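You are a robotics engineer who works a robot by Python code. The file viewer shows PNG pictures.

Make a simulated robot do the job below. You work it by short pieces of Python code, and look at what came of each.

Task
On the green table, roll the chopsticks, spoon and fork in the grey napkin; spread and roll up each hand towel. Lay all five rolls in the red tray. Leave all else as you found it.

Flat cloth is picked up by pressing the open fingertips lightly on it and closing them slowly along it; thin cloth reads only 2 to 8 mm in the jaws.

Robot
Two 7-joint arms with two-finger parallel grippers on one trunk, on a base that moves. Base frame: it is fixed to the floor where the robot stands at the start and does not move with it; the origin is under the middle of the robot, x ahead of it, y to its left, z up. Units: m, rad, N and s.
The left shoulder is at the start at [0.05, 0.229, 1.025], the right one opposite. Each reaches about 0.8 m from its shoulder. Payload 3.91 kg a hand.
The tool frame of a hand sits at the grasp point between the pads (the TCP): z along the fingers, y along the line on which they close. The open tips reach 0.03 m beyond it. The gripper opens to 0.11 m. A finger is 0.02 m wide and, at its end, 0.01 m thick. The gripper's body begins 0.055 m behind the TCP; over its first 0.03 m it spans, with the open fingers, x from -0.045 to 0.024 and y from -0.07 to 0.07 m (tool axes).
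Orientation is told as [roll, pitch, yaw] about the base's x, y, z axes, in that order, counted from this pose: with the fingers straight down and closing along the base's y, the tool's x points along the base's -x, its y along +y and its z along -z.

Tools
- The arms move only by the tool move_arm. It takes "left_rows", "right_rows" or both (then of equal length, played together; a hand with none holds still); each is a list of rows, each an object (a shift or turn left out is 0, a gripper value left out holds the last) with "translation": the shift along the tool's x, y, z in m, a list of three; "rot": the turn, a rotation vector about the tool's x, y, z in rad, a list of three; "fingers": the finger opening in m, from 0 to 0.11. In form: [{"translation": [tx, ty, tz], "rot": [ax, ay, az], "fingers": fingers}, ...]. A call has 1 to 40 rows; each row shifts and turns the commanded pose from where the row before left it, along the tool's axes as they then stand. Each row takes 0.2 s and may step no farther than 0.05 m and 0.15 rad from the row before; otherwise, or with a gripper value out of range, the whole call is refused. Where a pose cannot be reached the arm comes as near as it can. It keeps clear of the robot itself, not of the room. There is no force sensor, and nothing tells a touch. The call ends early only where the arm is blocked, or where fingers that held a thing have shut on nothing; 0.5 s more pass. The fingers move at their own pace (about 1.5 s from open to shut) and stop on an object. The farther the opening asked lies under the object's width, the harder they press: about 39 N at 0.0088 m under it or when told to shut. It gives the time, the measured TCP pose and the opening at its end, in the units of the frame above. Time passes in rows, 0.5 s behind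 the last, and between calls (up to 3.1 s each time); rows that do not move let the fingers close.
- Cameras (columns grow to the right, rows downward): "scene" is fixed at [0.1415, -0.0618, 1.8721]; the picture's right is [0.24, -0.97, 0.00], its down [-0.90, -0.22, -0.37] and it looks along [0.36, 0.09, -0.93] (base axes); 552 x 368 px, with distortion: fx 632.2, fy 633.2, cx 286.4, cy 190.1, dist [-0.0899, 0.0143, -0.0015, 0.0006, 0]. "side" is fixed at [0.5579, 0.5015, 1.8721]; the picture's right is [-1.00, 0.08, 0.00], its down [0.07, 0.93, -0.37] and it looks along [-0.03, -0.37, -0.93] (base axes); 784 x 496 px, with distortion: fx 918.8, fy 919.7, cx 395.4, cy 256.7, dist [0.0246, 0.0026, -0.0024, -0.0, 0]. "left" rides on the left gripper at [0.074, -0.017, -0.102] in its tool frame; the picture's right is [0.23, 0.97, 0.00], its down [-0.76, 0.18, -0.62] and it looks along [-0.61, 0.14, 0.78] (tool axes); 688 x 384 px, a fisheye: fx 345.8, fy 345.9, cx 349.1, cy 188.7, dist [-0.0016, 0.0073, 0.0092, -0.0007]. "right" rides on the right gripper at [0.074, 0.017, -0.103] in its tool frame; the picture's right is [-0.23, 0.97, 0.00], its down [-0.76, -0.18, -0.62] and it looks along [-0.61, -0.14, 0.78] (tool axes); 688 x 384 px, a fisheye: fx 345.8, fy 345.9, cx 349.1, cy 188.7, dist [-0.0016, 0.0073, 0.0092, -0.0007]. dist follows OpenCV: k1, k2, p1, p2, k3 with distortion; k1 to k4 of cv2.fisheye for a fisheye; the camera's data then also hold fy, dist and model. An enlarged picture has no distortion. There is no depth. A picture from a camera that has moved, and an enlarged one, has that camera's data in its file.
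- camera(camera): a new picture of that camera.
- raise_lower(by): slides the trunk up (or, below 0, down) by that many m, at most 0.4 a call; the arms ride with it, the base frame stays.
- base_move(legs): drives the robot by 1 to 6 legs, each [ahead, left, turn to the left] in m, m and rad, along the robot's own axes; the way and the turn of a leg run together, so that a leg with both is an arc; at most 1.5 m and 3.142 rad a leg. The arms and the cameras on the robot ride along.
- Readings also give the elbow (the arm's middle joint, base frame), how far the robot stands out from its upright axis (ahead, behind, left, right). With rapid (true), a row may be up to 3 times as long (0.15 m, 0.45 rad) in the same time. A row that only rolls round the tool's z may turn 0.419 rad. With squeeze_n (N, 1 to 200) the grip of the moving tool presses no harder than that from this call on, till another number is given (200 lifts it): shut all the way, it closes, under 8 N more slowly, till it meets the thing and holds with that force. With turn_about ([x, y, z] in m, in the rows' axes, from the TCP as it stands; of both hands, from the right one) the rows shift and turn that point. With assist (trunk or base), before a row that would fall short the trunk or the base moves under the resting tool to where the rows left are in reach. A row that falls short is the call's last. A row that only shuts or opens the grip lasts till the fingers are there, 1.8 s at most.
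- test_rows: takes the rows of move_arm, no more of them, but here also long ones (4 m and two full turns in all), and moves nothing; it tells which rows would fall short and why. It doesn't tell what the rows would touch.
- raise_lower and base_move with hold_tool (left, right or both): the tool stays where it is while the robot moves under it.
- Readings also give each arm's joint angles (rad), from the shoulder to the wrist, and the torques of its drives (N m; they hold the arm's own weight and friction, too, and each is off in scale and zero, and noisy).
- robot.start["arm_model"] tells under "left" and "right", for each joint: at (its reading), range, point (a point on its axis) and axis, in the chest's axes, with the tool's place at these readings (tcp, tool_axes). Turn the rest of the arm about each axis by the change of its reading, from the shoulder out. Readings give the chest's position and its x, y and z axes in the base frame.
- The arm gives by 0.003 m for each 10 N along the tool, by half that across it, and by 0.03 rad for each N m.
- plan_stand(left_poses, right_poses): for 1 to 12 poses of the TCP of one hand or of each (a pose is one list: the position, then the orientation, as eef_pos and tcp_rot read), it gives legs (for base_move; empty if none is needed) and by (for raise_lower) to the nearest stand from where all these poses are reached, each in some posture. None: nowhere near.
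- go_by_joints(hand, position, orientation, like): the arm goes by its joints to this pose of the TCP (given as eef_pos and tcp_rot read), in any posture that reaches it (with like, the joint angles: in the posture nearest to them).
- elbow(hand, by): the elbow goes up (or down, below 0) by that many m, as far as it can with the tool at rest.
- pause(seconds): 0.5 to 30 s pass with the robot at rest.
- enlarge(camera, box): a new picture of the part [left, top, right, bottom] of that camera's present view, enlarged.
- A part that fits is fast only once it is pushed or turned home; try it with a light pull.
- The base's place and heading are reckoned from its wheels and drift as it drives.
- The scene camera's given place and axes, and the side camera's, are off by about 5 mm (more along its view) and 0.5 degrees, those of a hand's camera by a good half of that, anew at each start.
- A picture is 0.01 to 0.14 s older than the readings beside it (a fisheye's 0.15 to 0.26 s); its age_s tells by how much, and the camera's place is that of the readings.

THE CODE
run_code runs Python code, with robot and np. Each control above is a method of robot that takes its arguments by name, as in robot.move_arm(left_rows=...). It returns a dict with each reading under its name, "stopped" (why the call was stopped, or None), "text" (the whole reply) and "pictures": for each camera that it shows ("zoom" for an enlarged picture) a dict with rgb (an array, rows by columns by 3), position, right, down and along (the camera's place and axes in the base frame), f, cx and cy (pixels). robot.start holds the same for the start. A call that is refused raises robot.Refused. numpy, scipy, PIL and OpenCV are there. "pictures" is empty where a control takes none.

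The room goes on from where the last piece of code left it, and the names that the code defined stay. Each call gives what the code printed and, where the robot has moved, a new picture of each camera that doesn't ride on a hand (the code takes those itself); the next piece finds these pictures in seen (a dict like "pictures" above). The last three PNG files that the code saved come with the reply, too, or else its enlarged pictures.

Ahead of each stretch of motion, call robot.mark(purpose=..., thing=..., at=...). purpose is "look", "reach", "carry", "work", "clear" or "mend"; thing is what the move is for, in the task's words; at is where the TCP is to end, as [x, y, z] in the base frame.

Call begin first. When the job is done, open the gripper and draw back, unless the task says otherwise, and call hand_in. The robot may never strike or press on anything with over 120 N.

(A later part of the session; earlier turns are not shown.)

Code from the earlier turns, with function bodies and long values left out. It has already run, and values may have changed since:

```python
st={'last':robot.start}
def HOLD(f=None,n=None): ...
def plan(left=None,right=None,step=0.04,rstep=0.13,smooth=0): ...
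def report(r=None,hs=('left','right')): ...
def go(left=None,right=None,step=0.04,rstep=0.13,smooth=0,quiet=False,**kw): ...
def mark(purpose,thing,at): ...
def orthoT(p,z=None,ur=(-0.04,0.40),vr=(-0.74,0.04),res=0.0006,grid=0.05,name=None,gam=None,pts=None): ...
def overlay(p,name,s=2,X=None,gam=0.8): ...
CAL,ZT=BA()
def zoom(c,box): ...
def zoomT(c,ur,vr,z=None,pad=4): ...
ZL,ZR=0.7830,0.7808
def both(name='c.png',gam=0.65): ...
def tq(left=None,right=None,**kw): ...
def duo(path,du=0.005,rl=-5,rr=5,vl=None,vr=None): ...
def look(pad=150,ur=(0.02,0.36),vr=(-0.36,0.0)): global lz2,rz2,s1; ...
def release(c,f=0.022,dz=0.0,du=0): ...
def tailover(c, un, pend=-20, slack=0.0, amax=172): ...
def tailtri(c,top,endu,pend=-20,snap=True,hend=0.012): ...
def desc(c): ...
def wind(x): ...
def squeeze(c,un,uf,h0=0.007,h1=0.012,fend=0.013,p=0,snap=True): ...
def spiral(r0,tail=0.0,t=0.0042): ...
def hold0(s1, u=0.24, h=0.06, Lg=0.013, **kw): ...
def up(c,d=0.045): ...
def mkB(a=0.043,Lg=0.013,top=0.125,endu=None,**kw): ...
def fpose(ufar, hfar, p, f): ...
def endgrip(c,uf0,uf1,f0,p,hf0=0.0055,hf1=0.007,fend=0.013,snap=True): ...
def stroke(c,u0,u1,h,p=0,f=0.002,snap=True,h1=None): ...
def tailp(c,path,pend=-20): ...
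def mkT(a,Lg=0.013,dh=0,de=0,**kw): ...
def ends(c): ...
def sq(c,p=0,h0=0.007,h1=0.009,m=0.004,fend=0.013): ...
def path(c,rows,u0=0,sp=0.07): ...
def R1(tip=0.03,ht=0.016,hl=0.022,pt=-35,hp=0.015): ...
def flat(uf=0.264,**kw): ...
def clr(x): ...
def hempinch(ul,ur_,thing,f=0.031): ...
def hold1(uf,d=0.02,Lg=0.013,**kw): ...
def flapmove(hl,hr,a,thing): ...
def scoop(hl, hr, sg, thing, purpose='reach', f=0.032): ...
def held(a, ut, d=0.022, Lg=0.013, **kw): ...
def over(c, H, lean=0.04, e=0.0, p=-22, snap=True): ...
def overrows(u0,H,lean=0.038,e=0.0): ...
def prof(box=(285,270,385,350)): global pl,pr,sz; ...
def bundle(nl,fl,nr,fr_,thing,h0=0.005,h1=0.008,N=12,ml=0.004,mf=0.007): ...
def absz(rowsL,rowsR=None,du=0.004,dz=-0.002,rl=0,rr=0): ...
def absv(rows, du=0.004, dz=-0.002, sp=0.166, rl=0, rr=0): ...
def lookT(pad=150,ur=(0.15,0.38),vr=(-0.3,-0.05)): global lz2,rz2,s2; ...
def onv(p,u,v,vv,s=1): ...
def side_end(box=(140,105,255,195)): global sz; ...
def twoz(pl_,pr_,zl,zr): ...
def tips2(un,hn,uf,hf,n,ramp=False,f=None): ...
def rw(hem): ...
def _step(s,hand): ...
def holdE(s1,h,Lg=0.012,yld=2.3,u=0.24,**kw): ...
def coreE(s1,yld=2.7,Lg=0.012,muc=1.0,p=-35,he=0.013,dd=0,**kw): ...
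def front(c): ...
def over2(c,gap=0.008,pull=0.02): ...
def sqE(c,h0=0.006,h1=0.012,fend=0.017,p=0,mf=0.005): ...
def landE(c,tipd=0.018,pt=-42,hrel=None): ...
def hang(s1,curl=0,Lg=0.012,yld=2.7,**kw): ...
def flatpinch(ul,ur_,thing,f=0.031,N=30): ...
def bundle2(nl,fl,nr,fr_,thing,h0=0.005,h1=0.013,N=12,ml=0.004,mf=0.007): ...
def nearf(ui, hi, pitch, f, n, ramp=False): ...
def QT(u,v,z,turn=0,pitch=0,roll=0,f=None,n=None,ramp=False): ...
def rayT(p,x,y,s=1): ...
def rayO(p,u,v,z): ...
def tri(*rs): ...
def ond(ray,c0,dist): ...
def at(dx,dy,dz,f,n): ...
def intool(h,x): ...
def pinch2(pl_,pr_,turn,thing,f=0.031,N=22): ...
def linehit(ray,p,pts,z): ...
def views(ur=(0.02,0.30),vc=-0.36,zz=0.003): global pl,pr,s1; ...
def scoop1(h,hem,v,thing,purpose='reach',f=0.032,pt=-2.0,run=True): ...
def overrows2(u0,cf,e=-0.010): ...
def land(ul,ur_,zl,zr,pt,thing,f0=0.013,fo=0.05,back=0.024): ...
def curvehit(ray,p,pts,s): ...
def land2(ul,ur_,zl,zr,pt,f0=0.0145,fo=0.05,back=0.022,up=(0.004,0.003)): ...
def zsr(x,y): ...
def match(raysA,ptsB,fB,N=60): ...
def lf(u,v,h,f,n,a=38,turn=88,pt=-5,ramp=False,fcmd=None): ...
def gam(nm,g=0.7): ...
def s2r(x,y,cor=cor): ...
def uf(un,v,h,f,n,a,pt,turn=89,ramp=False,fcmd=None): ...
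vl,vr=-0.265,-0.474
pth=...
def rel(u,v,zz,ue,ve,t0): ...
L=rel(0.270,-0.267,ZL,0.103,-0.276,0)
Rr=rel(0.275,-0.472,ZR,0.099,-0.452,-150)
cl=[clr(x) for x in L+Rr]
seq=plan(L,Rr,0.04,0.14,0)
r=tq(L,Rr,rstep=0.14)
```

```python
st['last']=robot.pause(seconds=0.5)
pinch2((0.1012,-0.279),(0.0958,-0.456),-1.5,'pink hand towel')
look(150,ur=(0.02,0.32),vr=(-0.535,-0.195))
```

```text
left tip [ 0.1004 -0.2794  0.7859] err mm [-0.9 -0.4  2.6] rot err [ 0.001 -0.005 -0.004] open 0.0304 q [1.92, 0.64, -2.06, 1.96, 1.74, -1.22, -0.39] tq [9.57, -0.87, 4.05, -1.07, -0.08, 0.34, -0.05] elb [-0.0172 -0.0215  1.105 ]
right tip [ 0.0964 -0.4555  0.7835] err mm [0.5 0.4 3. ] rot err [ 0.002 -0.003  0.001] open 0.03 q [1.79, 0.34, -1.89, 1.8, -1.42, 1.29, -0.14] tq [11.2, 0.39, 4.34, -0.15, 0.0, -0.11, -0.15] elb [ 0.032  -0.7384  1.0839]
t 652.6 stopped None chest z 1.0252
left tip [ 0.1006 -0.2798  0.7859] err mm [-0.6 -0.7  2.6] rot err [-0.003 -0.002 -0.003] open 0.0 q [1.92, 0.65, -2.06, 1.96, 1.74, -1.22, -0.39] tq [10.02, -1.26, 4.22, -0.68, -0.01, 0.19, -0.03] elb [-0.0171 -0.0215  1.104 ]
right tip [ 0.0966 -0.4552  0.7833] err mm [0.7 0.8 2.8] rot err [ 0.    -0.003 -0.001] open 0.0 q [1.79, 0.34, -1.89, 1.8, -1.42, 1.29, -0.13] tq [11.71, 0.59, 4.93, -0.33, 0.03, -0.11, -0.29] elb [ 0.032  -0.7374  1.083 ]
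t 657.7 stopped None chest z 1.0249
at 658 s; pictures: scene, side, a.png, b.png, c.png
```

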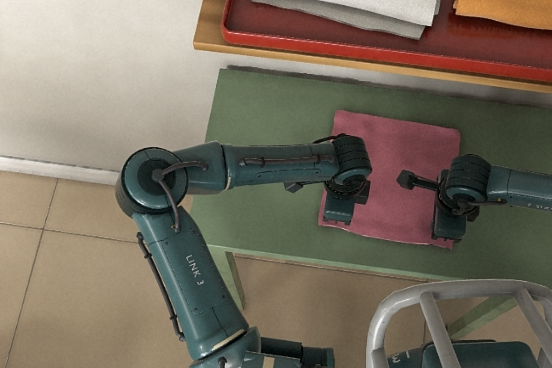

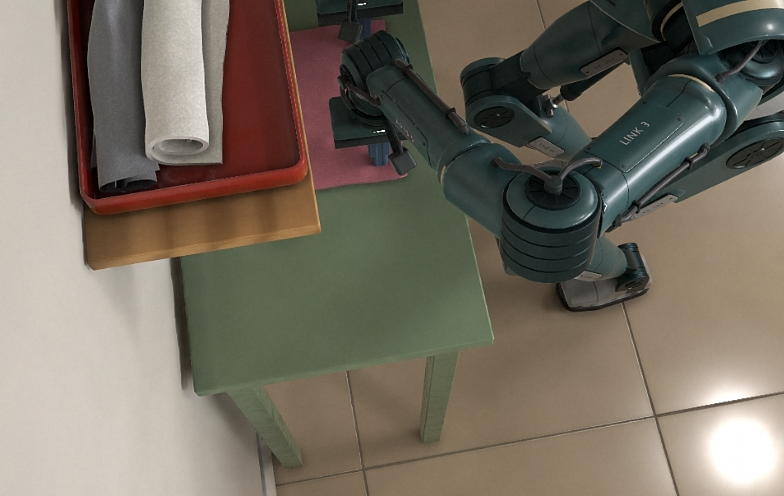

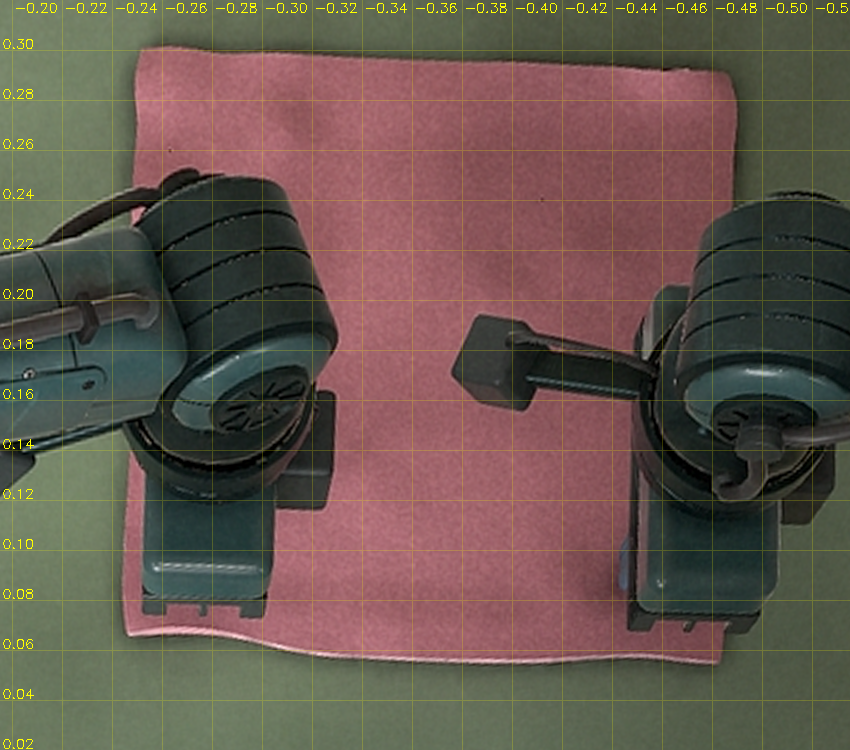

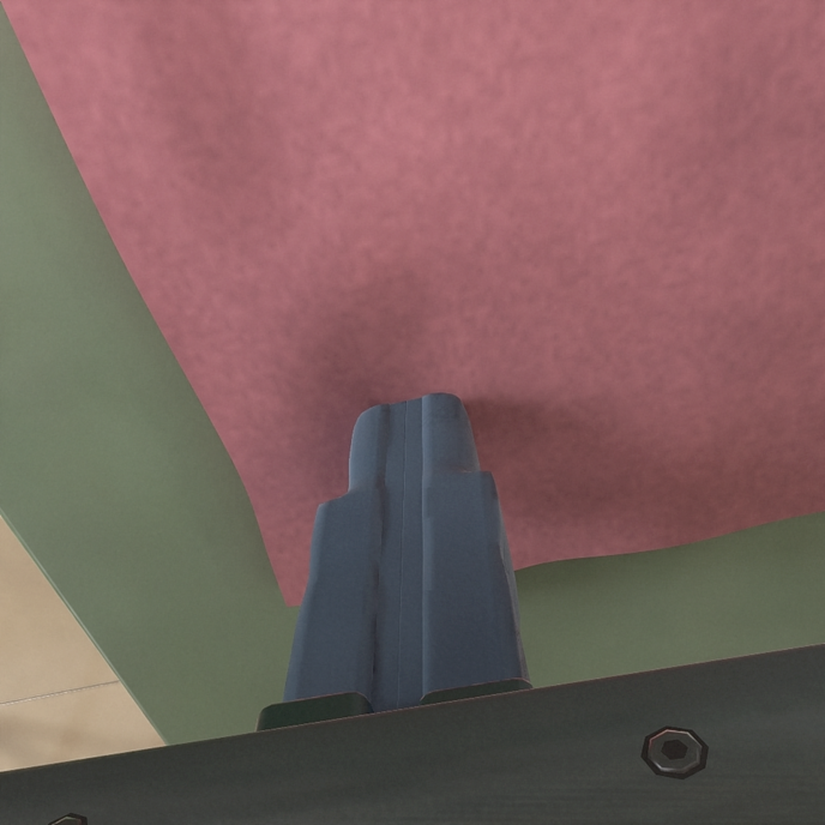

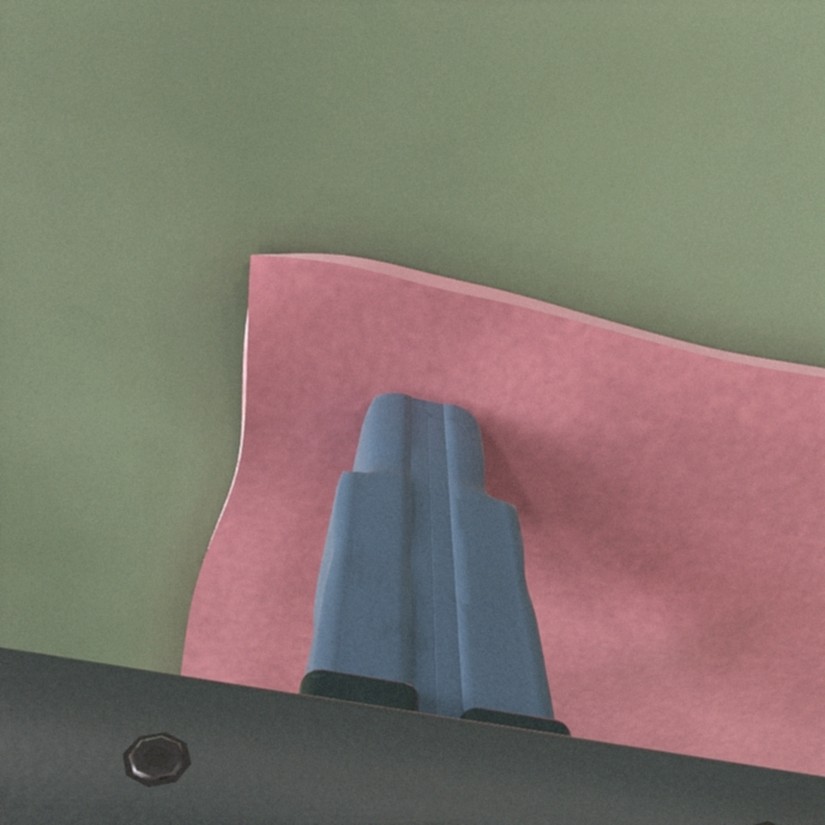

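```python
pL=(0.1045,-0.279); pR=(0.0970,-0.456); tn=-2
def prs(p,z,pt,rows): return [QT(*p,z+h,tn,pt,0,f,n,rp) for h,f,n,rp in rows]
rowsL=[(0.011,0.0,1,False),(0.012,0.042,3,False),(-0.0003,0.042,2,False),(-0.0003,0.016,6,True)]
rowsR=[(0.011,0.0,1,False),(0.012,0.042,3,False),(-0.0009,0.042,2,False),(-0.0009,0.016,6,True)]
L=prs(pL,ZL,0.1,rowsL); Rr=prs(pR,ZR,0.4,rowsR)
mark('mend','pink hand towel',L[-1]); go(L,Rr,quiet=True,squeeze_n=200); report()
look(150,ur=(0.02,0.32),vr=(-0.535,-0.195))
```

```text
left tip [ 0.1041 -0.2795  0.786 ] err mm [-0.6 -0.3  3.3] rot err [-0.005 -0.007 -0.   ] open 0.016 q [1.91, 0.65, -2.05, 1.95, 1.73, -1.23, -0.4] tq [10.13, -0.27, 3.74, -1.07, -0.21, -0.19, -0.05] elb [-0.0169 -0.0206  1.102 ]
right tip [ 0.0975 -0.4555  0.7836] err mm [0.4 0.5 3.7] rot err [ 0.002 -0.004 -0.001] open 0.0158 q [1.78, 0.34, -1.88, 1.8, -1.42, 1.29, -0.13] tq [11.47, 1.22, 4.47, -0.19, -0.05, -0.09, -0.28] elb [ 0.0322 -0.7374  1.0821]
t 662.2 stopped None chest z 1.0249
at 662 s; pictures: scene, side, a.png, b.png, c.png
```

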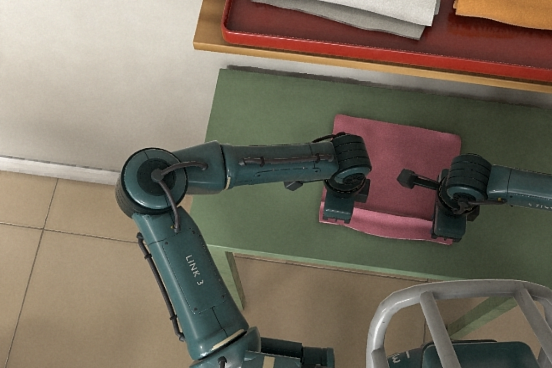

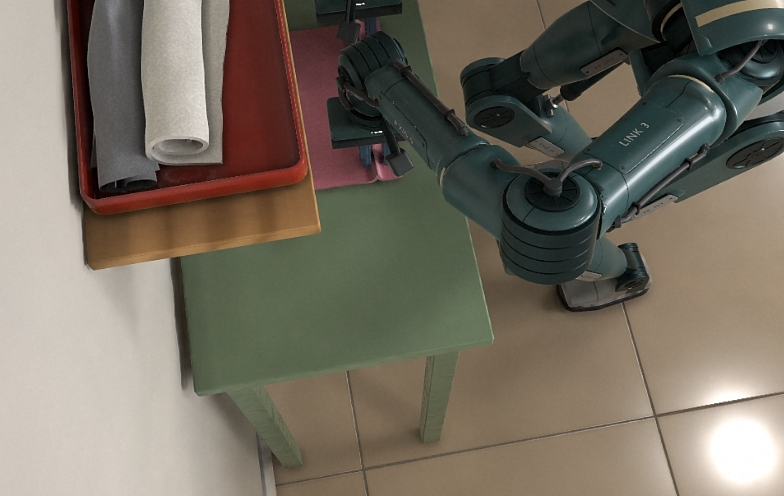

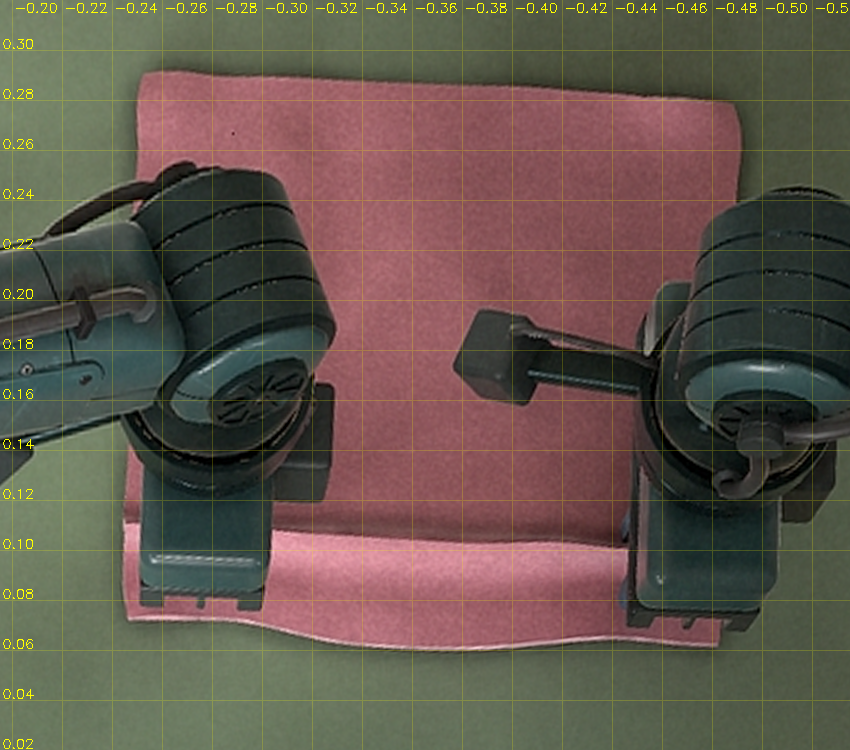

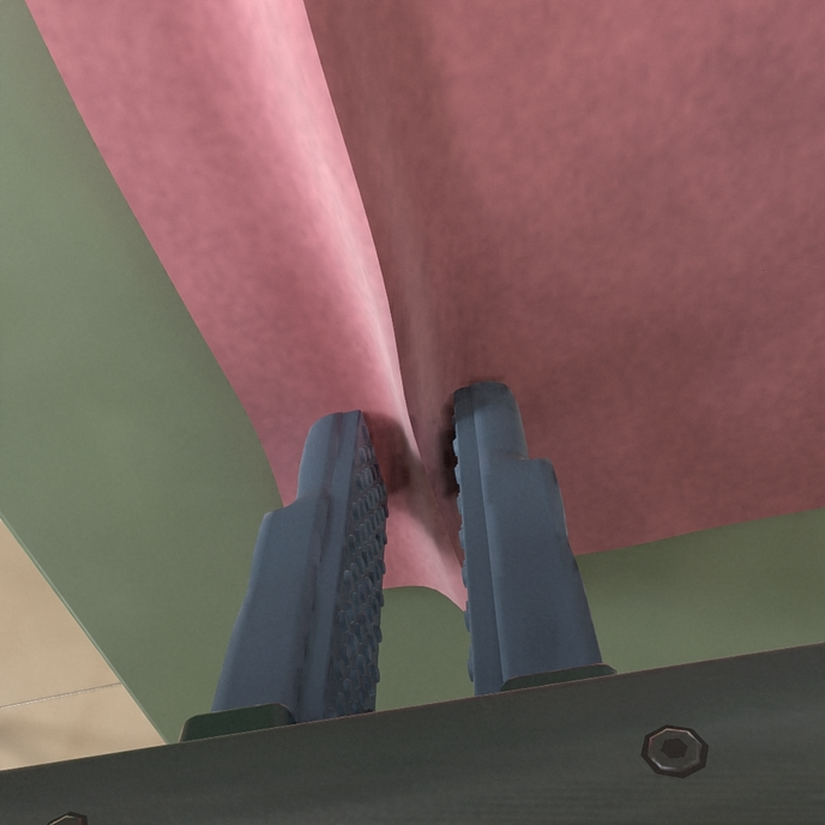

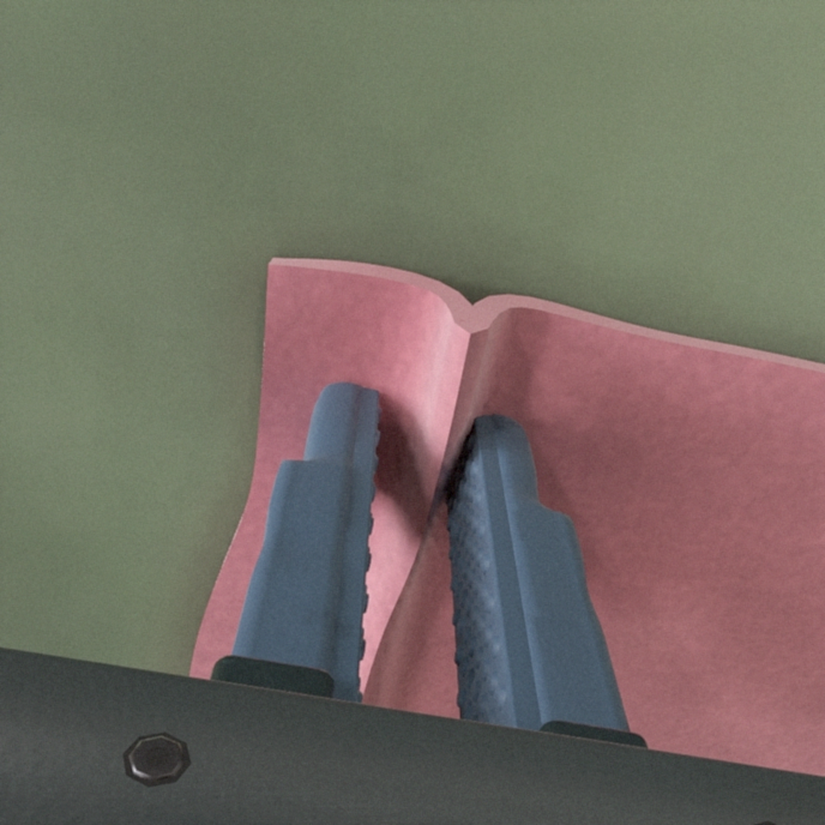

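```python
mark('reach','pink hand towel',QT(*pL,ZL,tn,0,0))
go([HOLD(0.0,1),HOLD(0.0,1)],[HOLD(0.0,1),HOLD(0.0,1)],squeeze_n=22)
if min(st['last']['left_opening'],st['last']['right_opening'])>0.002:
    VL,VR=-0.279,-0.456
    L=[QT(0.092,VL,ZL+0.04,-2,-3,0,None,2),QT(0.065,VL,ZL+0.13,-1,-9,0,None,3),QT(0.042,VL,ZL+0.213,0,-12,0,None,3)]
    Rr=[QT(0.088,VR,ZR+0.04,-2,-3,0,None,2),QT(0.065,VR,ZR+0.13,-1,-9,0,None,3),QT(0.046,VR,ZR+0.213,0,-12,0,None,3)]
    cl=[clr(x) for x in L+Rr]; r=tq(L,Rr)
    if 'every row' in r['text'] and min(cl)>0.008:
        mark('work','pink hand towel',Rr[-1]); go(L,Rr,quiet=True); report()
pl,pr=both('b.png',0.8); sz=zoom('side',(340,0,480,200)); overlay(sz,'a.png',1.2); s1=zoom('scene',(300,130,510,290)); overlay(s1,'c.png',1.5)
```

```text
left tip [ 0.1046 -0.2796  0.7859] err mm [-0.1 -0.5  3.2] rot err [-0.003 -0.006 -0.   ] open 0.004 q [1.91, 0.65, -2.05, 1.94, 1.74, -1.23, -0.4] tq [9.56, -0.5, 4.08, -0.58, 0.17, -0.43, -0.06] elb [-0.0169 -0.0206  1.102 ]
right tip [ 0.098  -0.4555  0.7835] err mm [0.8 0.6 3.6] rot err [-0.004 -0.005 -0.001] open 0.0044 q [1.79, 0.34, -1.89, 1.8, -1.42, 1.3, -0.13] tq [11.6, -0.09, 4.75, 0.12, 0.12, -0.03, -0.27] elb [ 0.0324 -0.7363  1.083 ]
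t 663.4 stopped None chest z 1.0249
8 every row is in reach
left tip [ 0.0403 -0.2789  0.996 ] err mm [-1.6 -0.   0.1] rot err [ 0.003  0.004 -0.002] open 0.0042 q [2.39, 0.76, -1.79, 2.13, 2.06, -1.53, -0.26] tq [9.41, -1.64, 5.17, -3.53, -0.39, 0.08, -0.02] elb [-0.0977  0.0064  1.1961]
right tip [ 0.0464 -0.4551  0.9953] err mm [0.5 1.  1.5] rot err [-0.004  0.     0.001] open 0.0042 q [2.22, 0.4, -1.6, 1.94, -1.14, 1.56, -0.03] tq [10.73, 1.91, 5.01, -2.25, -0.46, -0.1, -0.19] elb [-0.0255 -0.754   1.2009]
t 665.5 stopped None chest z 1.0246
at 667 s; pictures: scene, side, b.png, a.png, c.png
```

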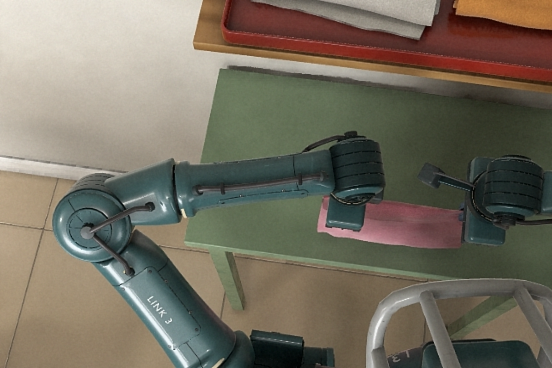

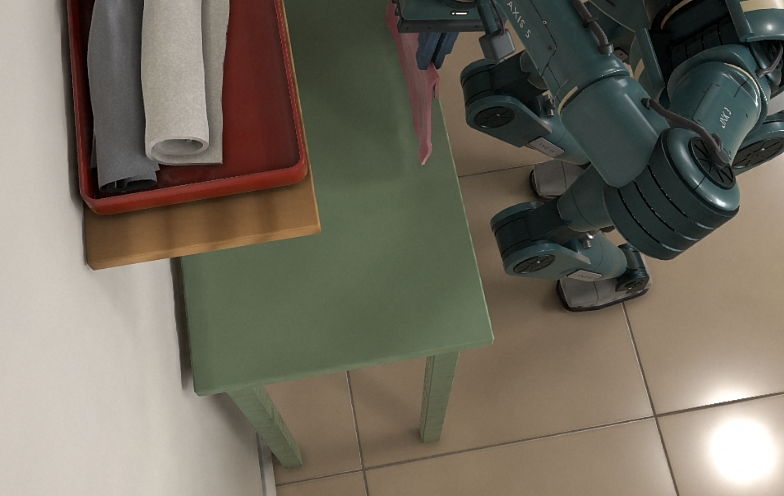

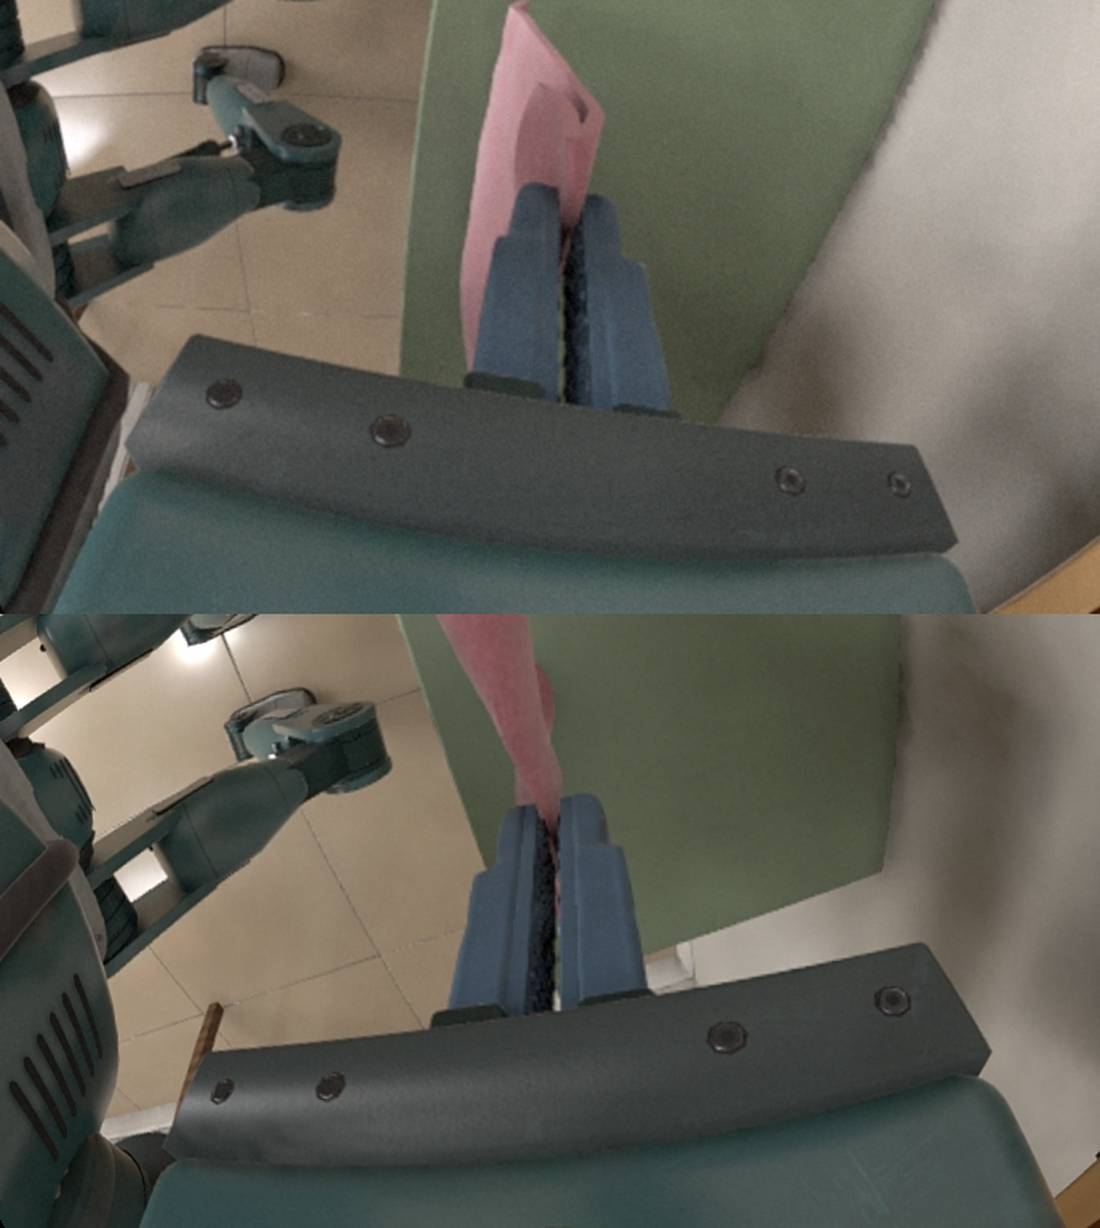

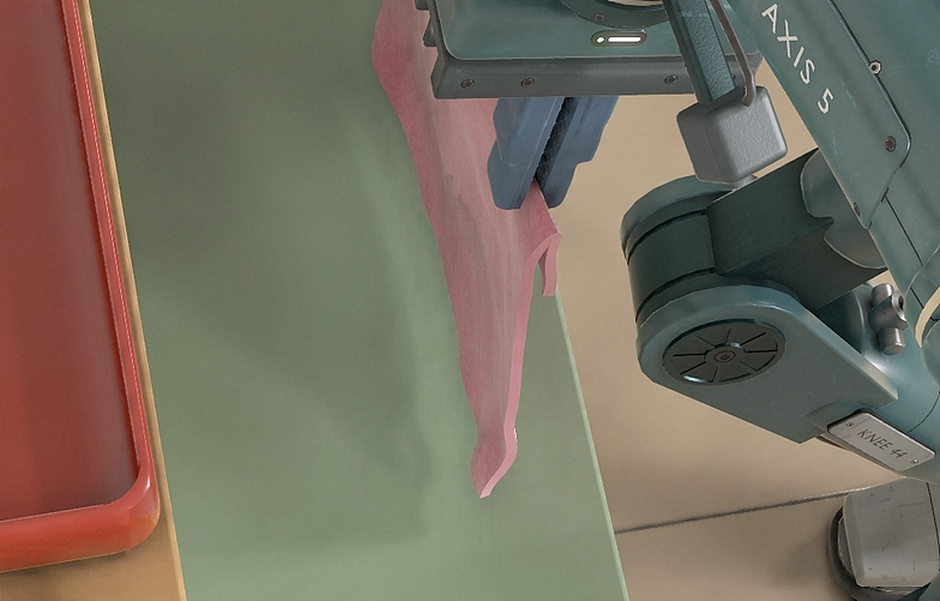

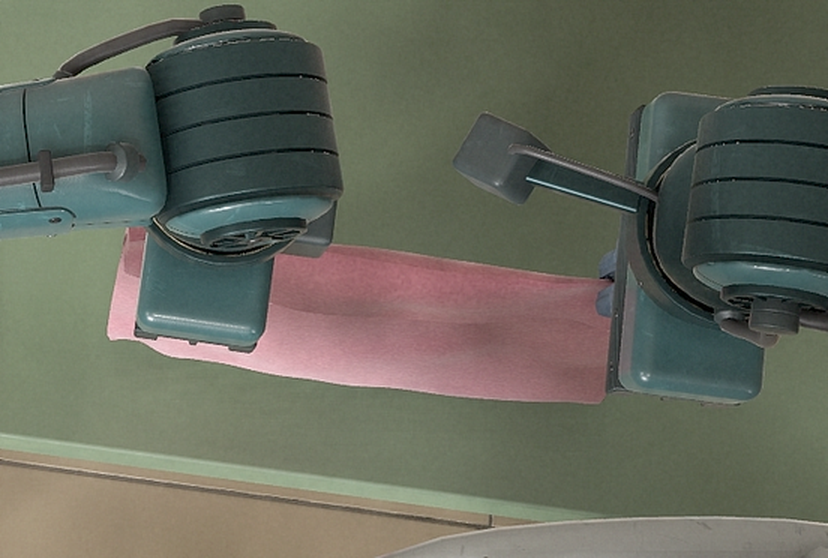

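```python
pth=[(0.052,0.198,-13,None,1),(0.088,0.180,-16,None,1),(0.126,0.137,-20,None,2),(0.184,0.078,-14,None,3),(0.230,0.05,-8,None,2),(0.238,0.034,-14,None,1)]
L,Rr=duo(pth,0.004,0,0); cl=[clr(x) for x in L+Rr]; print(cl); r=tq(L,Rr)
if 'every row' in r['text'] and min(cl)>0.008:
    mark('work','pink hand towel',Rr[-1]); go(L,Rr,quiet=True); report(); look(170,ur=(0.02,0.32),vr=(-0.54,-0.20))
```

```text
[0.139, 0.114, 0.09, 0.027, 0.024, 0.045, 0.135, 0.11, 0.086, 0.025, 0.026, 0.047]
10 every row is in reach
left tip [ 0.2375 -0.2787  0.8163] err mm [-0.5  0.2 -0.7] rot err [ 0.003 -0.001 -0.002] open 0.0042 q [1.9, 0.53, -2.02, 1.6, 1.64, -1.16, -0.54] tq [15.61, -0.02, 6.11, -1.67, -0.23, -0.05, -0.04] elb [ 0.0021 -0.0533  1.106 ]
right tip [ 0.2426 -0.4556  0.8159] err mm [0.5 0.5 1.1] rot err [-0.003 -0.004 -0.002] open 0.0042 q [1.8, 0.25, -1.88, 1.41, -1.54, 1.26, -0.41] tq [15.6, 1.1, 5.88, -1.42, -0.27, 0.07, -0.16] elb [ 0.0378 -0.7088  1.0862]
t 672.8 stopped None chest z 1.024
at 673 s; pictures: scene, side, a.png, b.png, c.png
```

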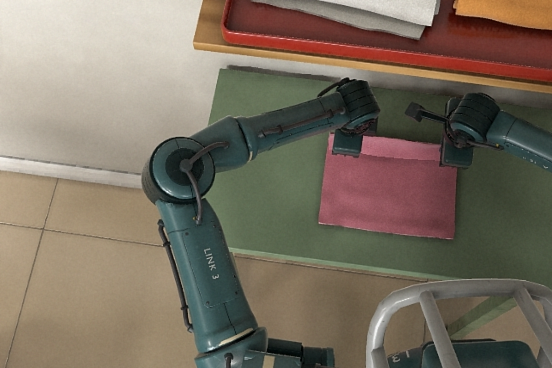

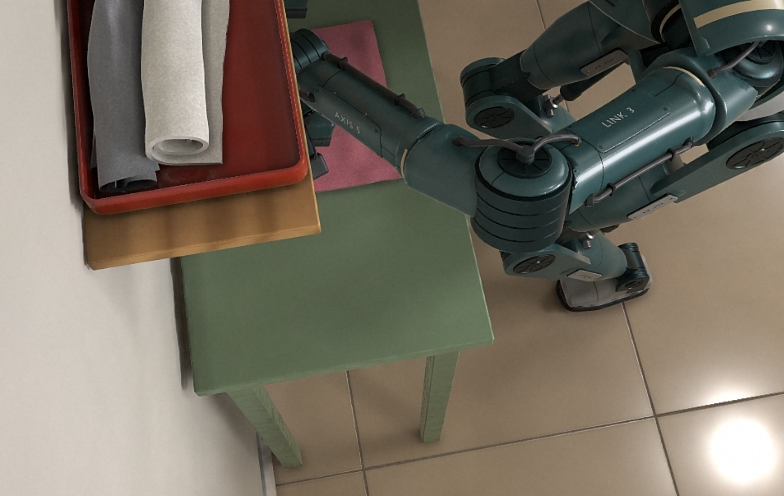

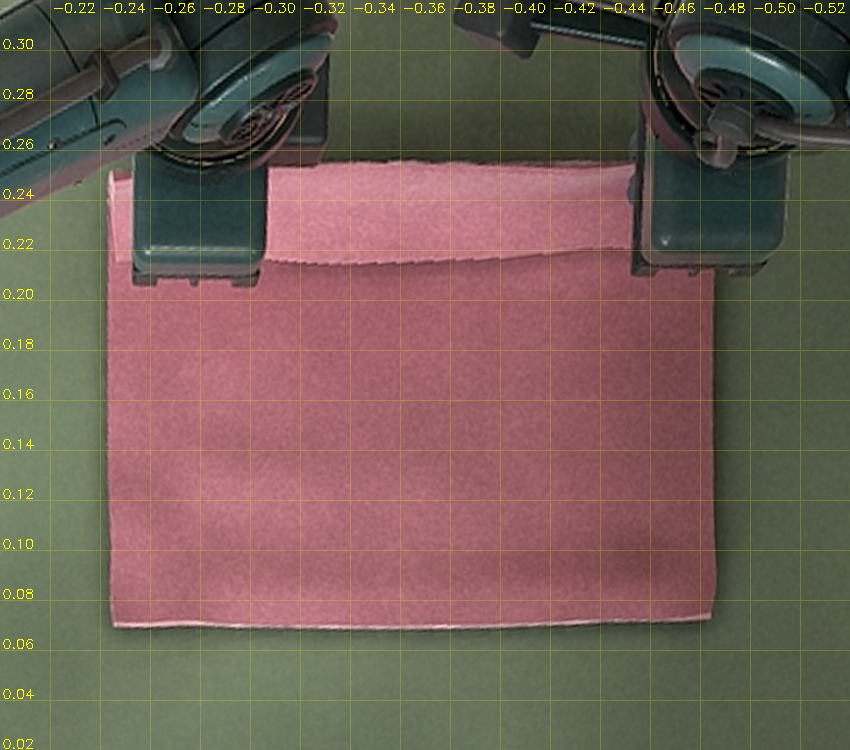

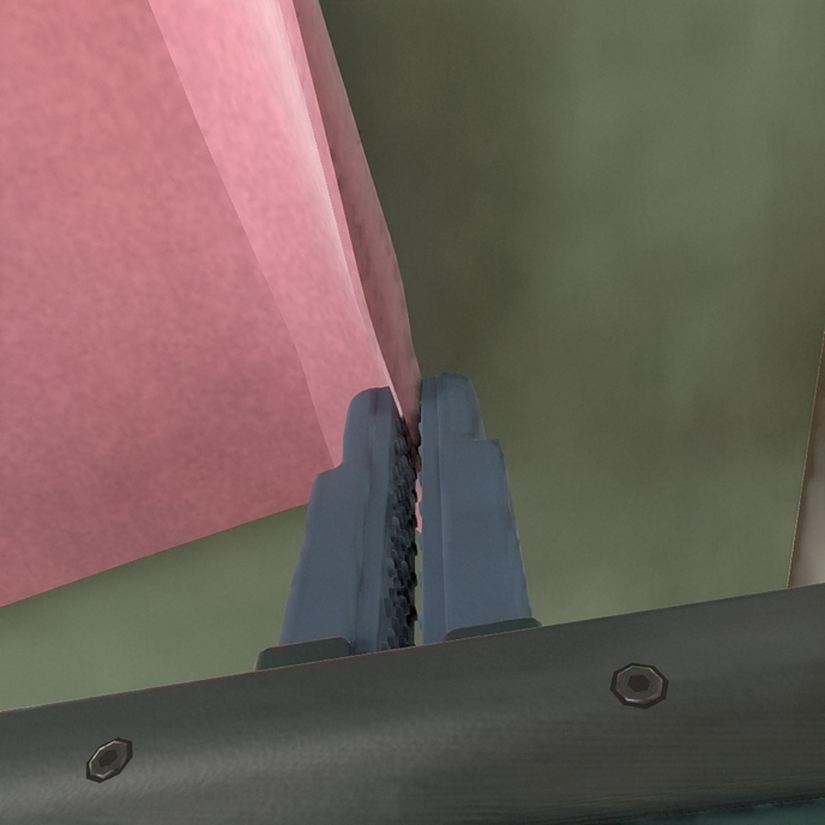

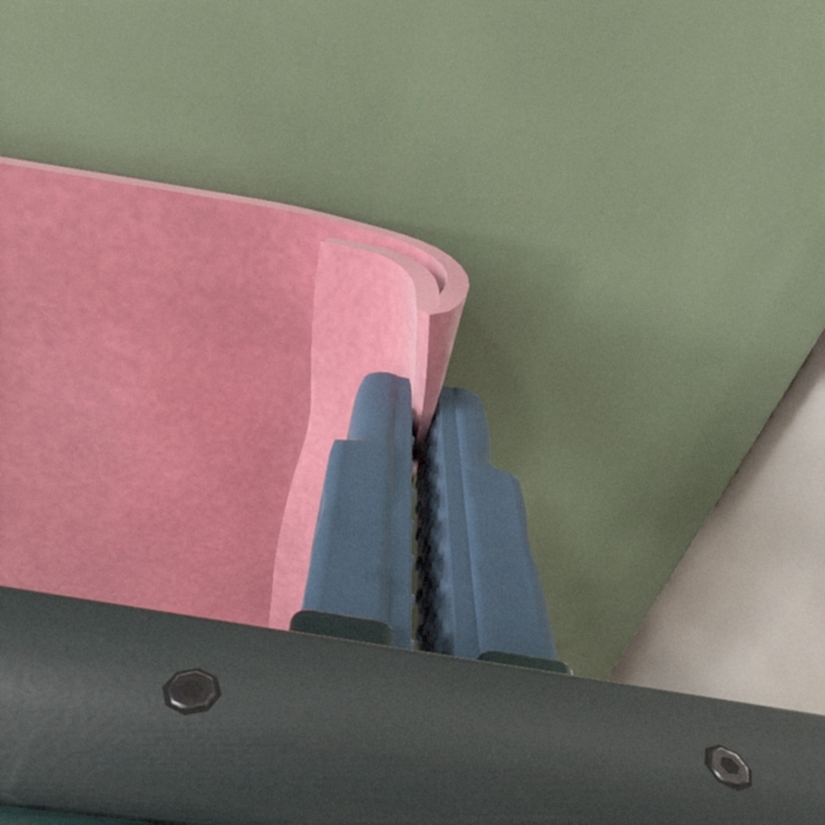

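```python
pth=[(0.233,0.045,-26,None,2),(0.225,0.050,-39,None,2),(0.224,0.042,-54,None,2),(0.222,0.033,-55,None,1)]
L,Rr=duo(pth,0.005,0,0); cl=[clr(x) for x in L+Rr]; print(cl); r=tq(L,Rr)
if 'every row' in r['text'] and min(cl)>0.008:
    mark('work','pink hand towel',Rr[-1]); go(L,Rr,quiet=True); report(); look(170,ur=(0.02,0.32),vr=(-0.54,-0.20))
```

```text
[0.061, 0.108, 0.172, 0.184, 0.061, 0.106, 0.17, 0.183]
7 every row is in reach
left tip [ 0.2211 -0.2793  0.8162] err mm [-0.9 -0.3  0.1] rot err [-0.002 -0.003  0.003] open 0.0042 q [1.86, 0.64, -2.2, 2.15, 0.46, -1.2, 0.37] tq [12.33, -1.11, 5.79, -0.6, -0.66, -0.44, -0.06] elb [-0.0113 -0.0218  1.088 ]
right tip [ 0.2273 -0.4557  0.815 ] err mm [0.4 0.3 1.3] rot err [-0.002  0.002 -0.   ] open 0.0042 q [1.85, 0.25, -2.14, 1.95, -2.5, 1.29, 0.48] tq [13.74, 1.58, 5.32, -0.46, -0.72, 0.29, -0.34] elb [ 0.0355 -0.7128  1.0982]
t 674.7 stopped None chest z 1.0252
at 675 s; pictures: scene, side, a.png, b.png, c.png
```

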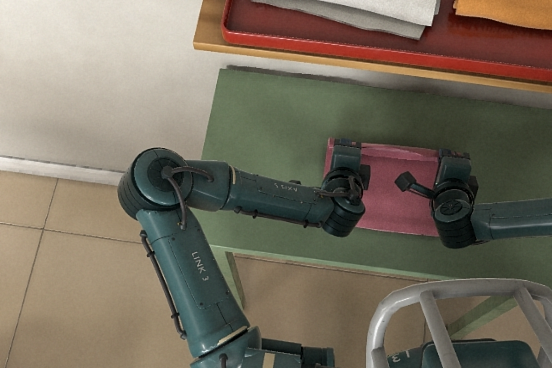

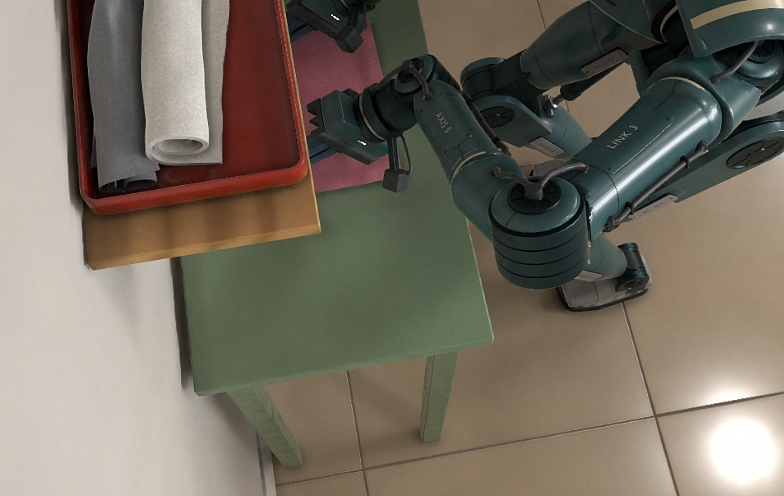

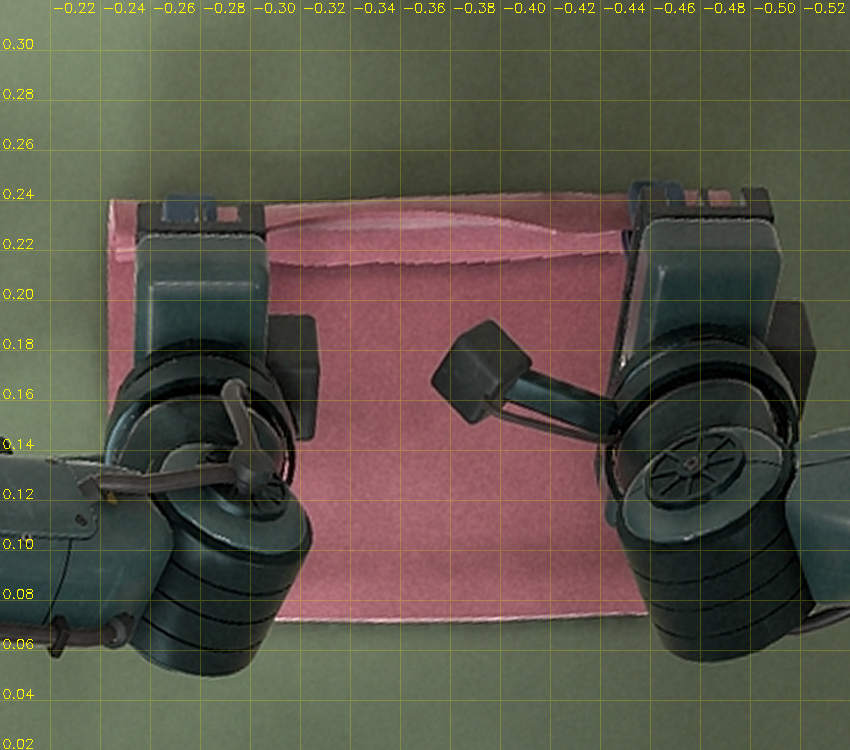

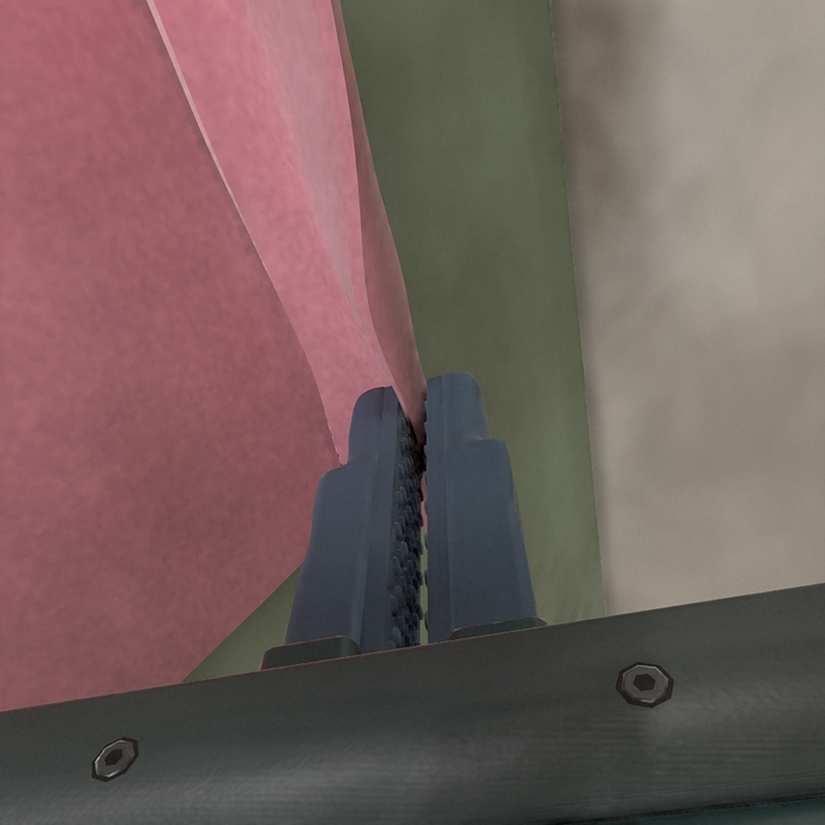

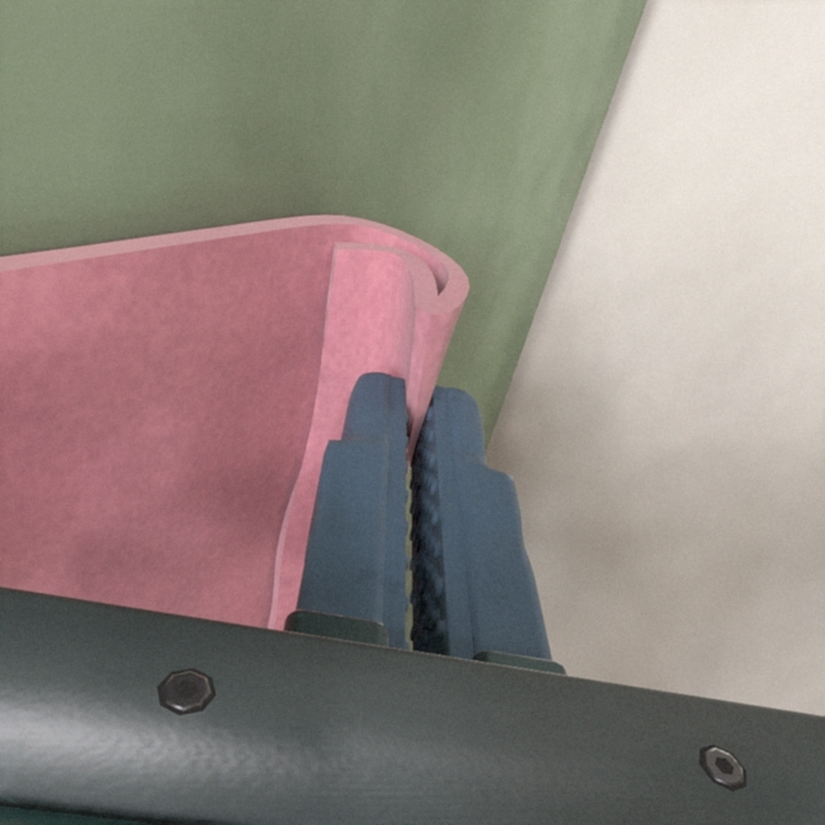

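```python
pth=[(0.209,0.0305,-54,None,1),(0.196,0.025,-51,None,1)]
L,Rr=duo(pth,0.005,0,0); r=tq(L,Rr)
if 'every row' in r['text']:
    mark('work','pink hand towel',Rr[-1]); go(L,Rr,quiet=True); report(); look(170,ur=(0.02,0.32),vr=(-0.54,-0.20))
```

```text
2 every row is in reach
left tip [ 0.1953 -0.279   0.8077] err mm [-0.8  0.  -0.4] rot err [-0.003 -0.005  0.003] open 0.0042 q [1.86, 0.66, -2.2, 2.21, 0.52, -1.22, 0.36] tq [11.85, -0.65, 5.33, -0.67, -0.65, -0.31, -0.06] elb [-0.0157 -0.0167  1.0879]
right tip [ 0.2016 -0.4557  0.8068] err mm [0.5 0.4 0.9] rot err [-0.006 -0.004 -0.   ] open 0.0042 q [1.84, 0.26, -2.12, 2.01, -2.44, 1.31, 0.48] tq [12.92, 1.28, 5.24, -0.87, -0.69, 0.31, -0.24] elb [ 0.0354 -0.7135  1.097 ]
t 675.7 stopped None chest z 1.0252
at 676 s; pictures: scene, side, a.png, b.png, c.png
```

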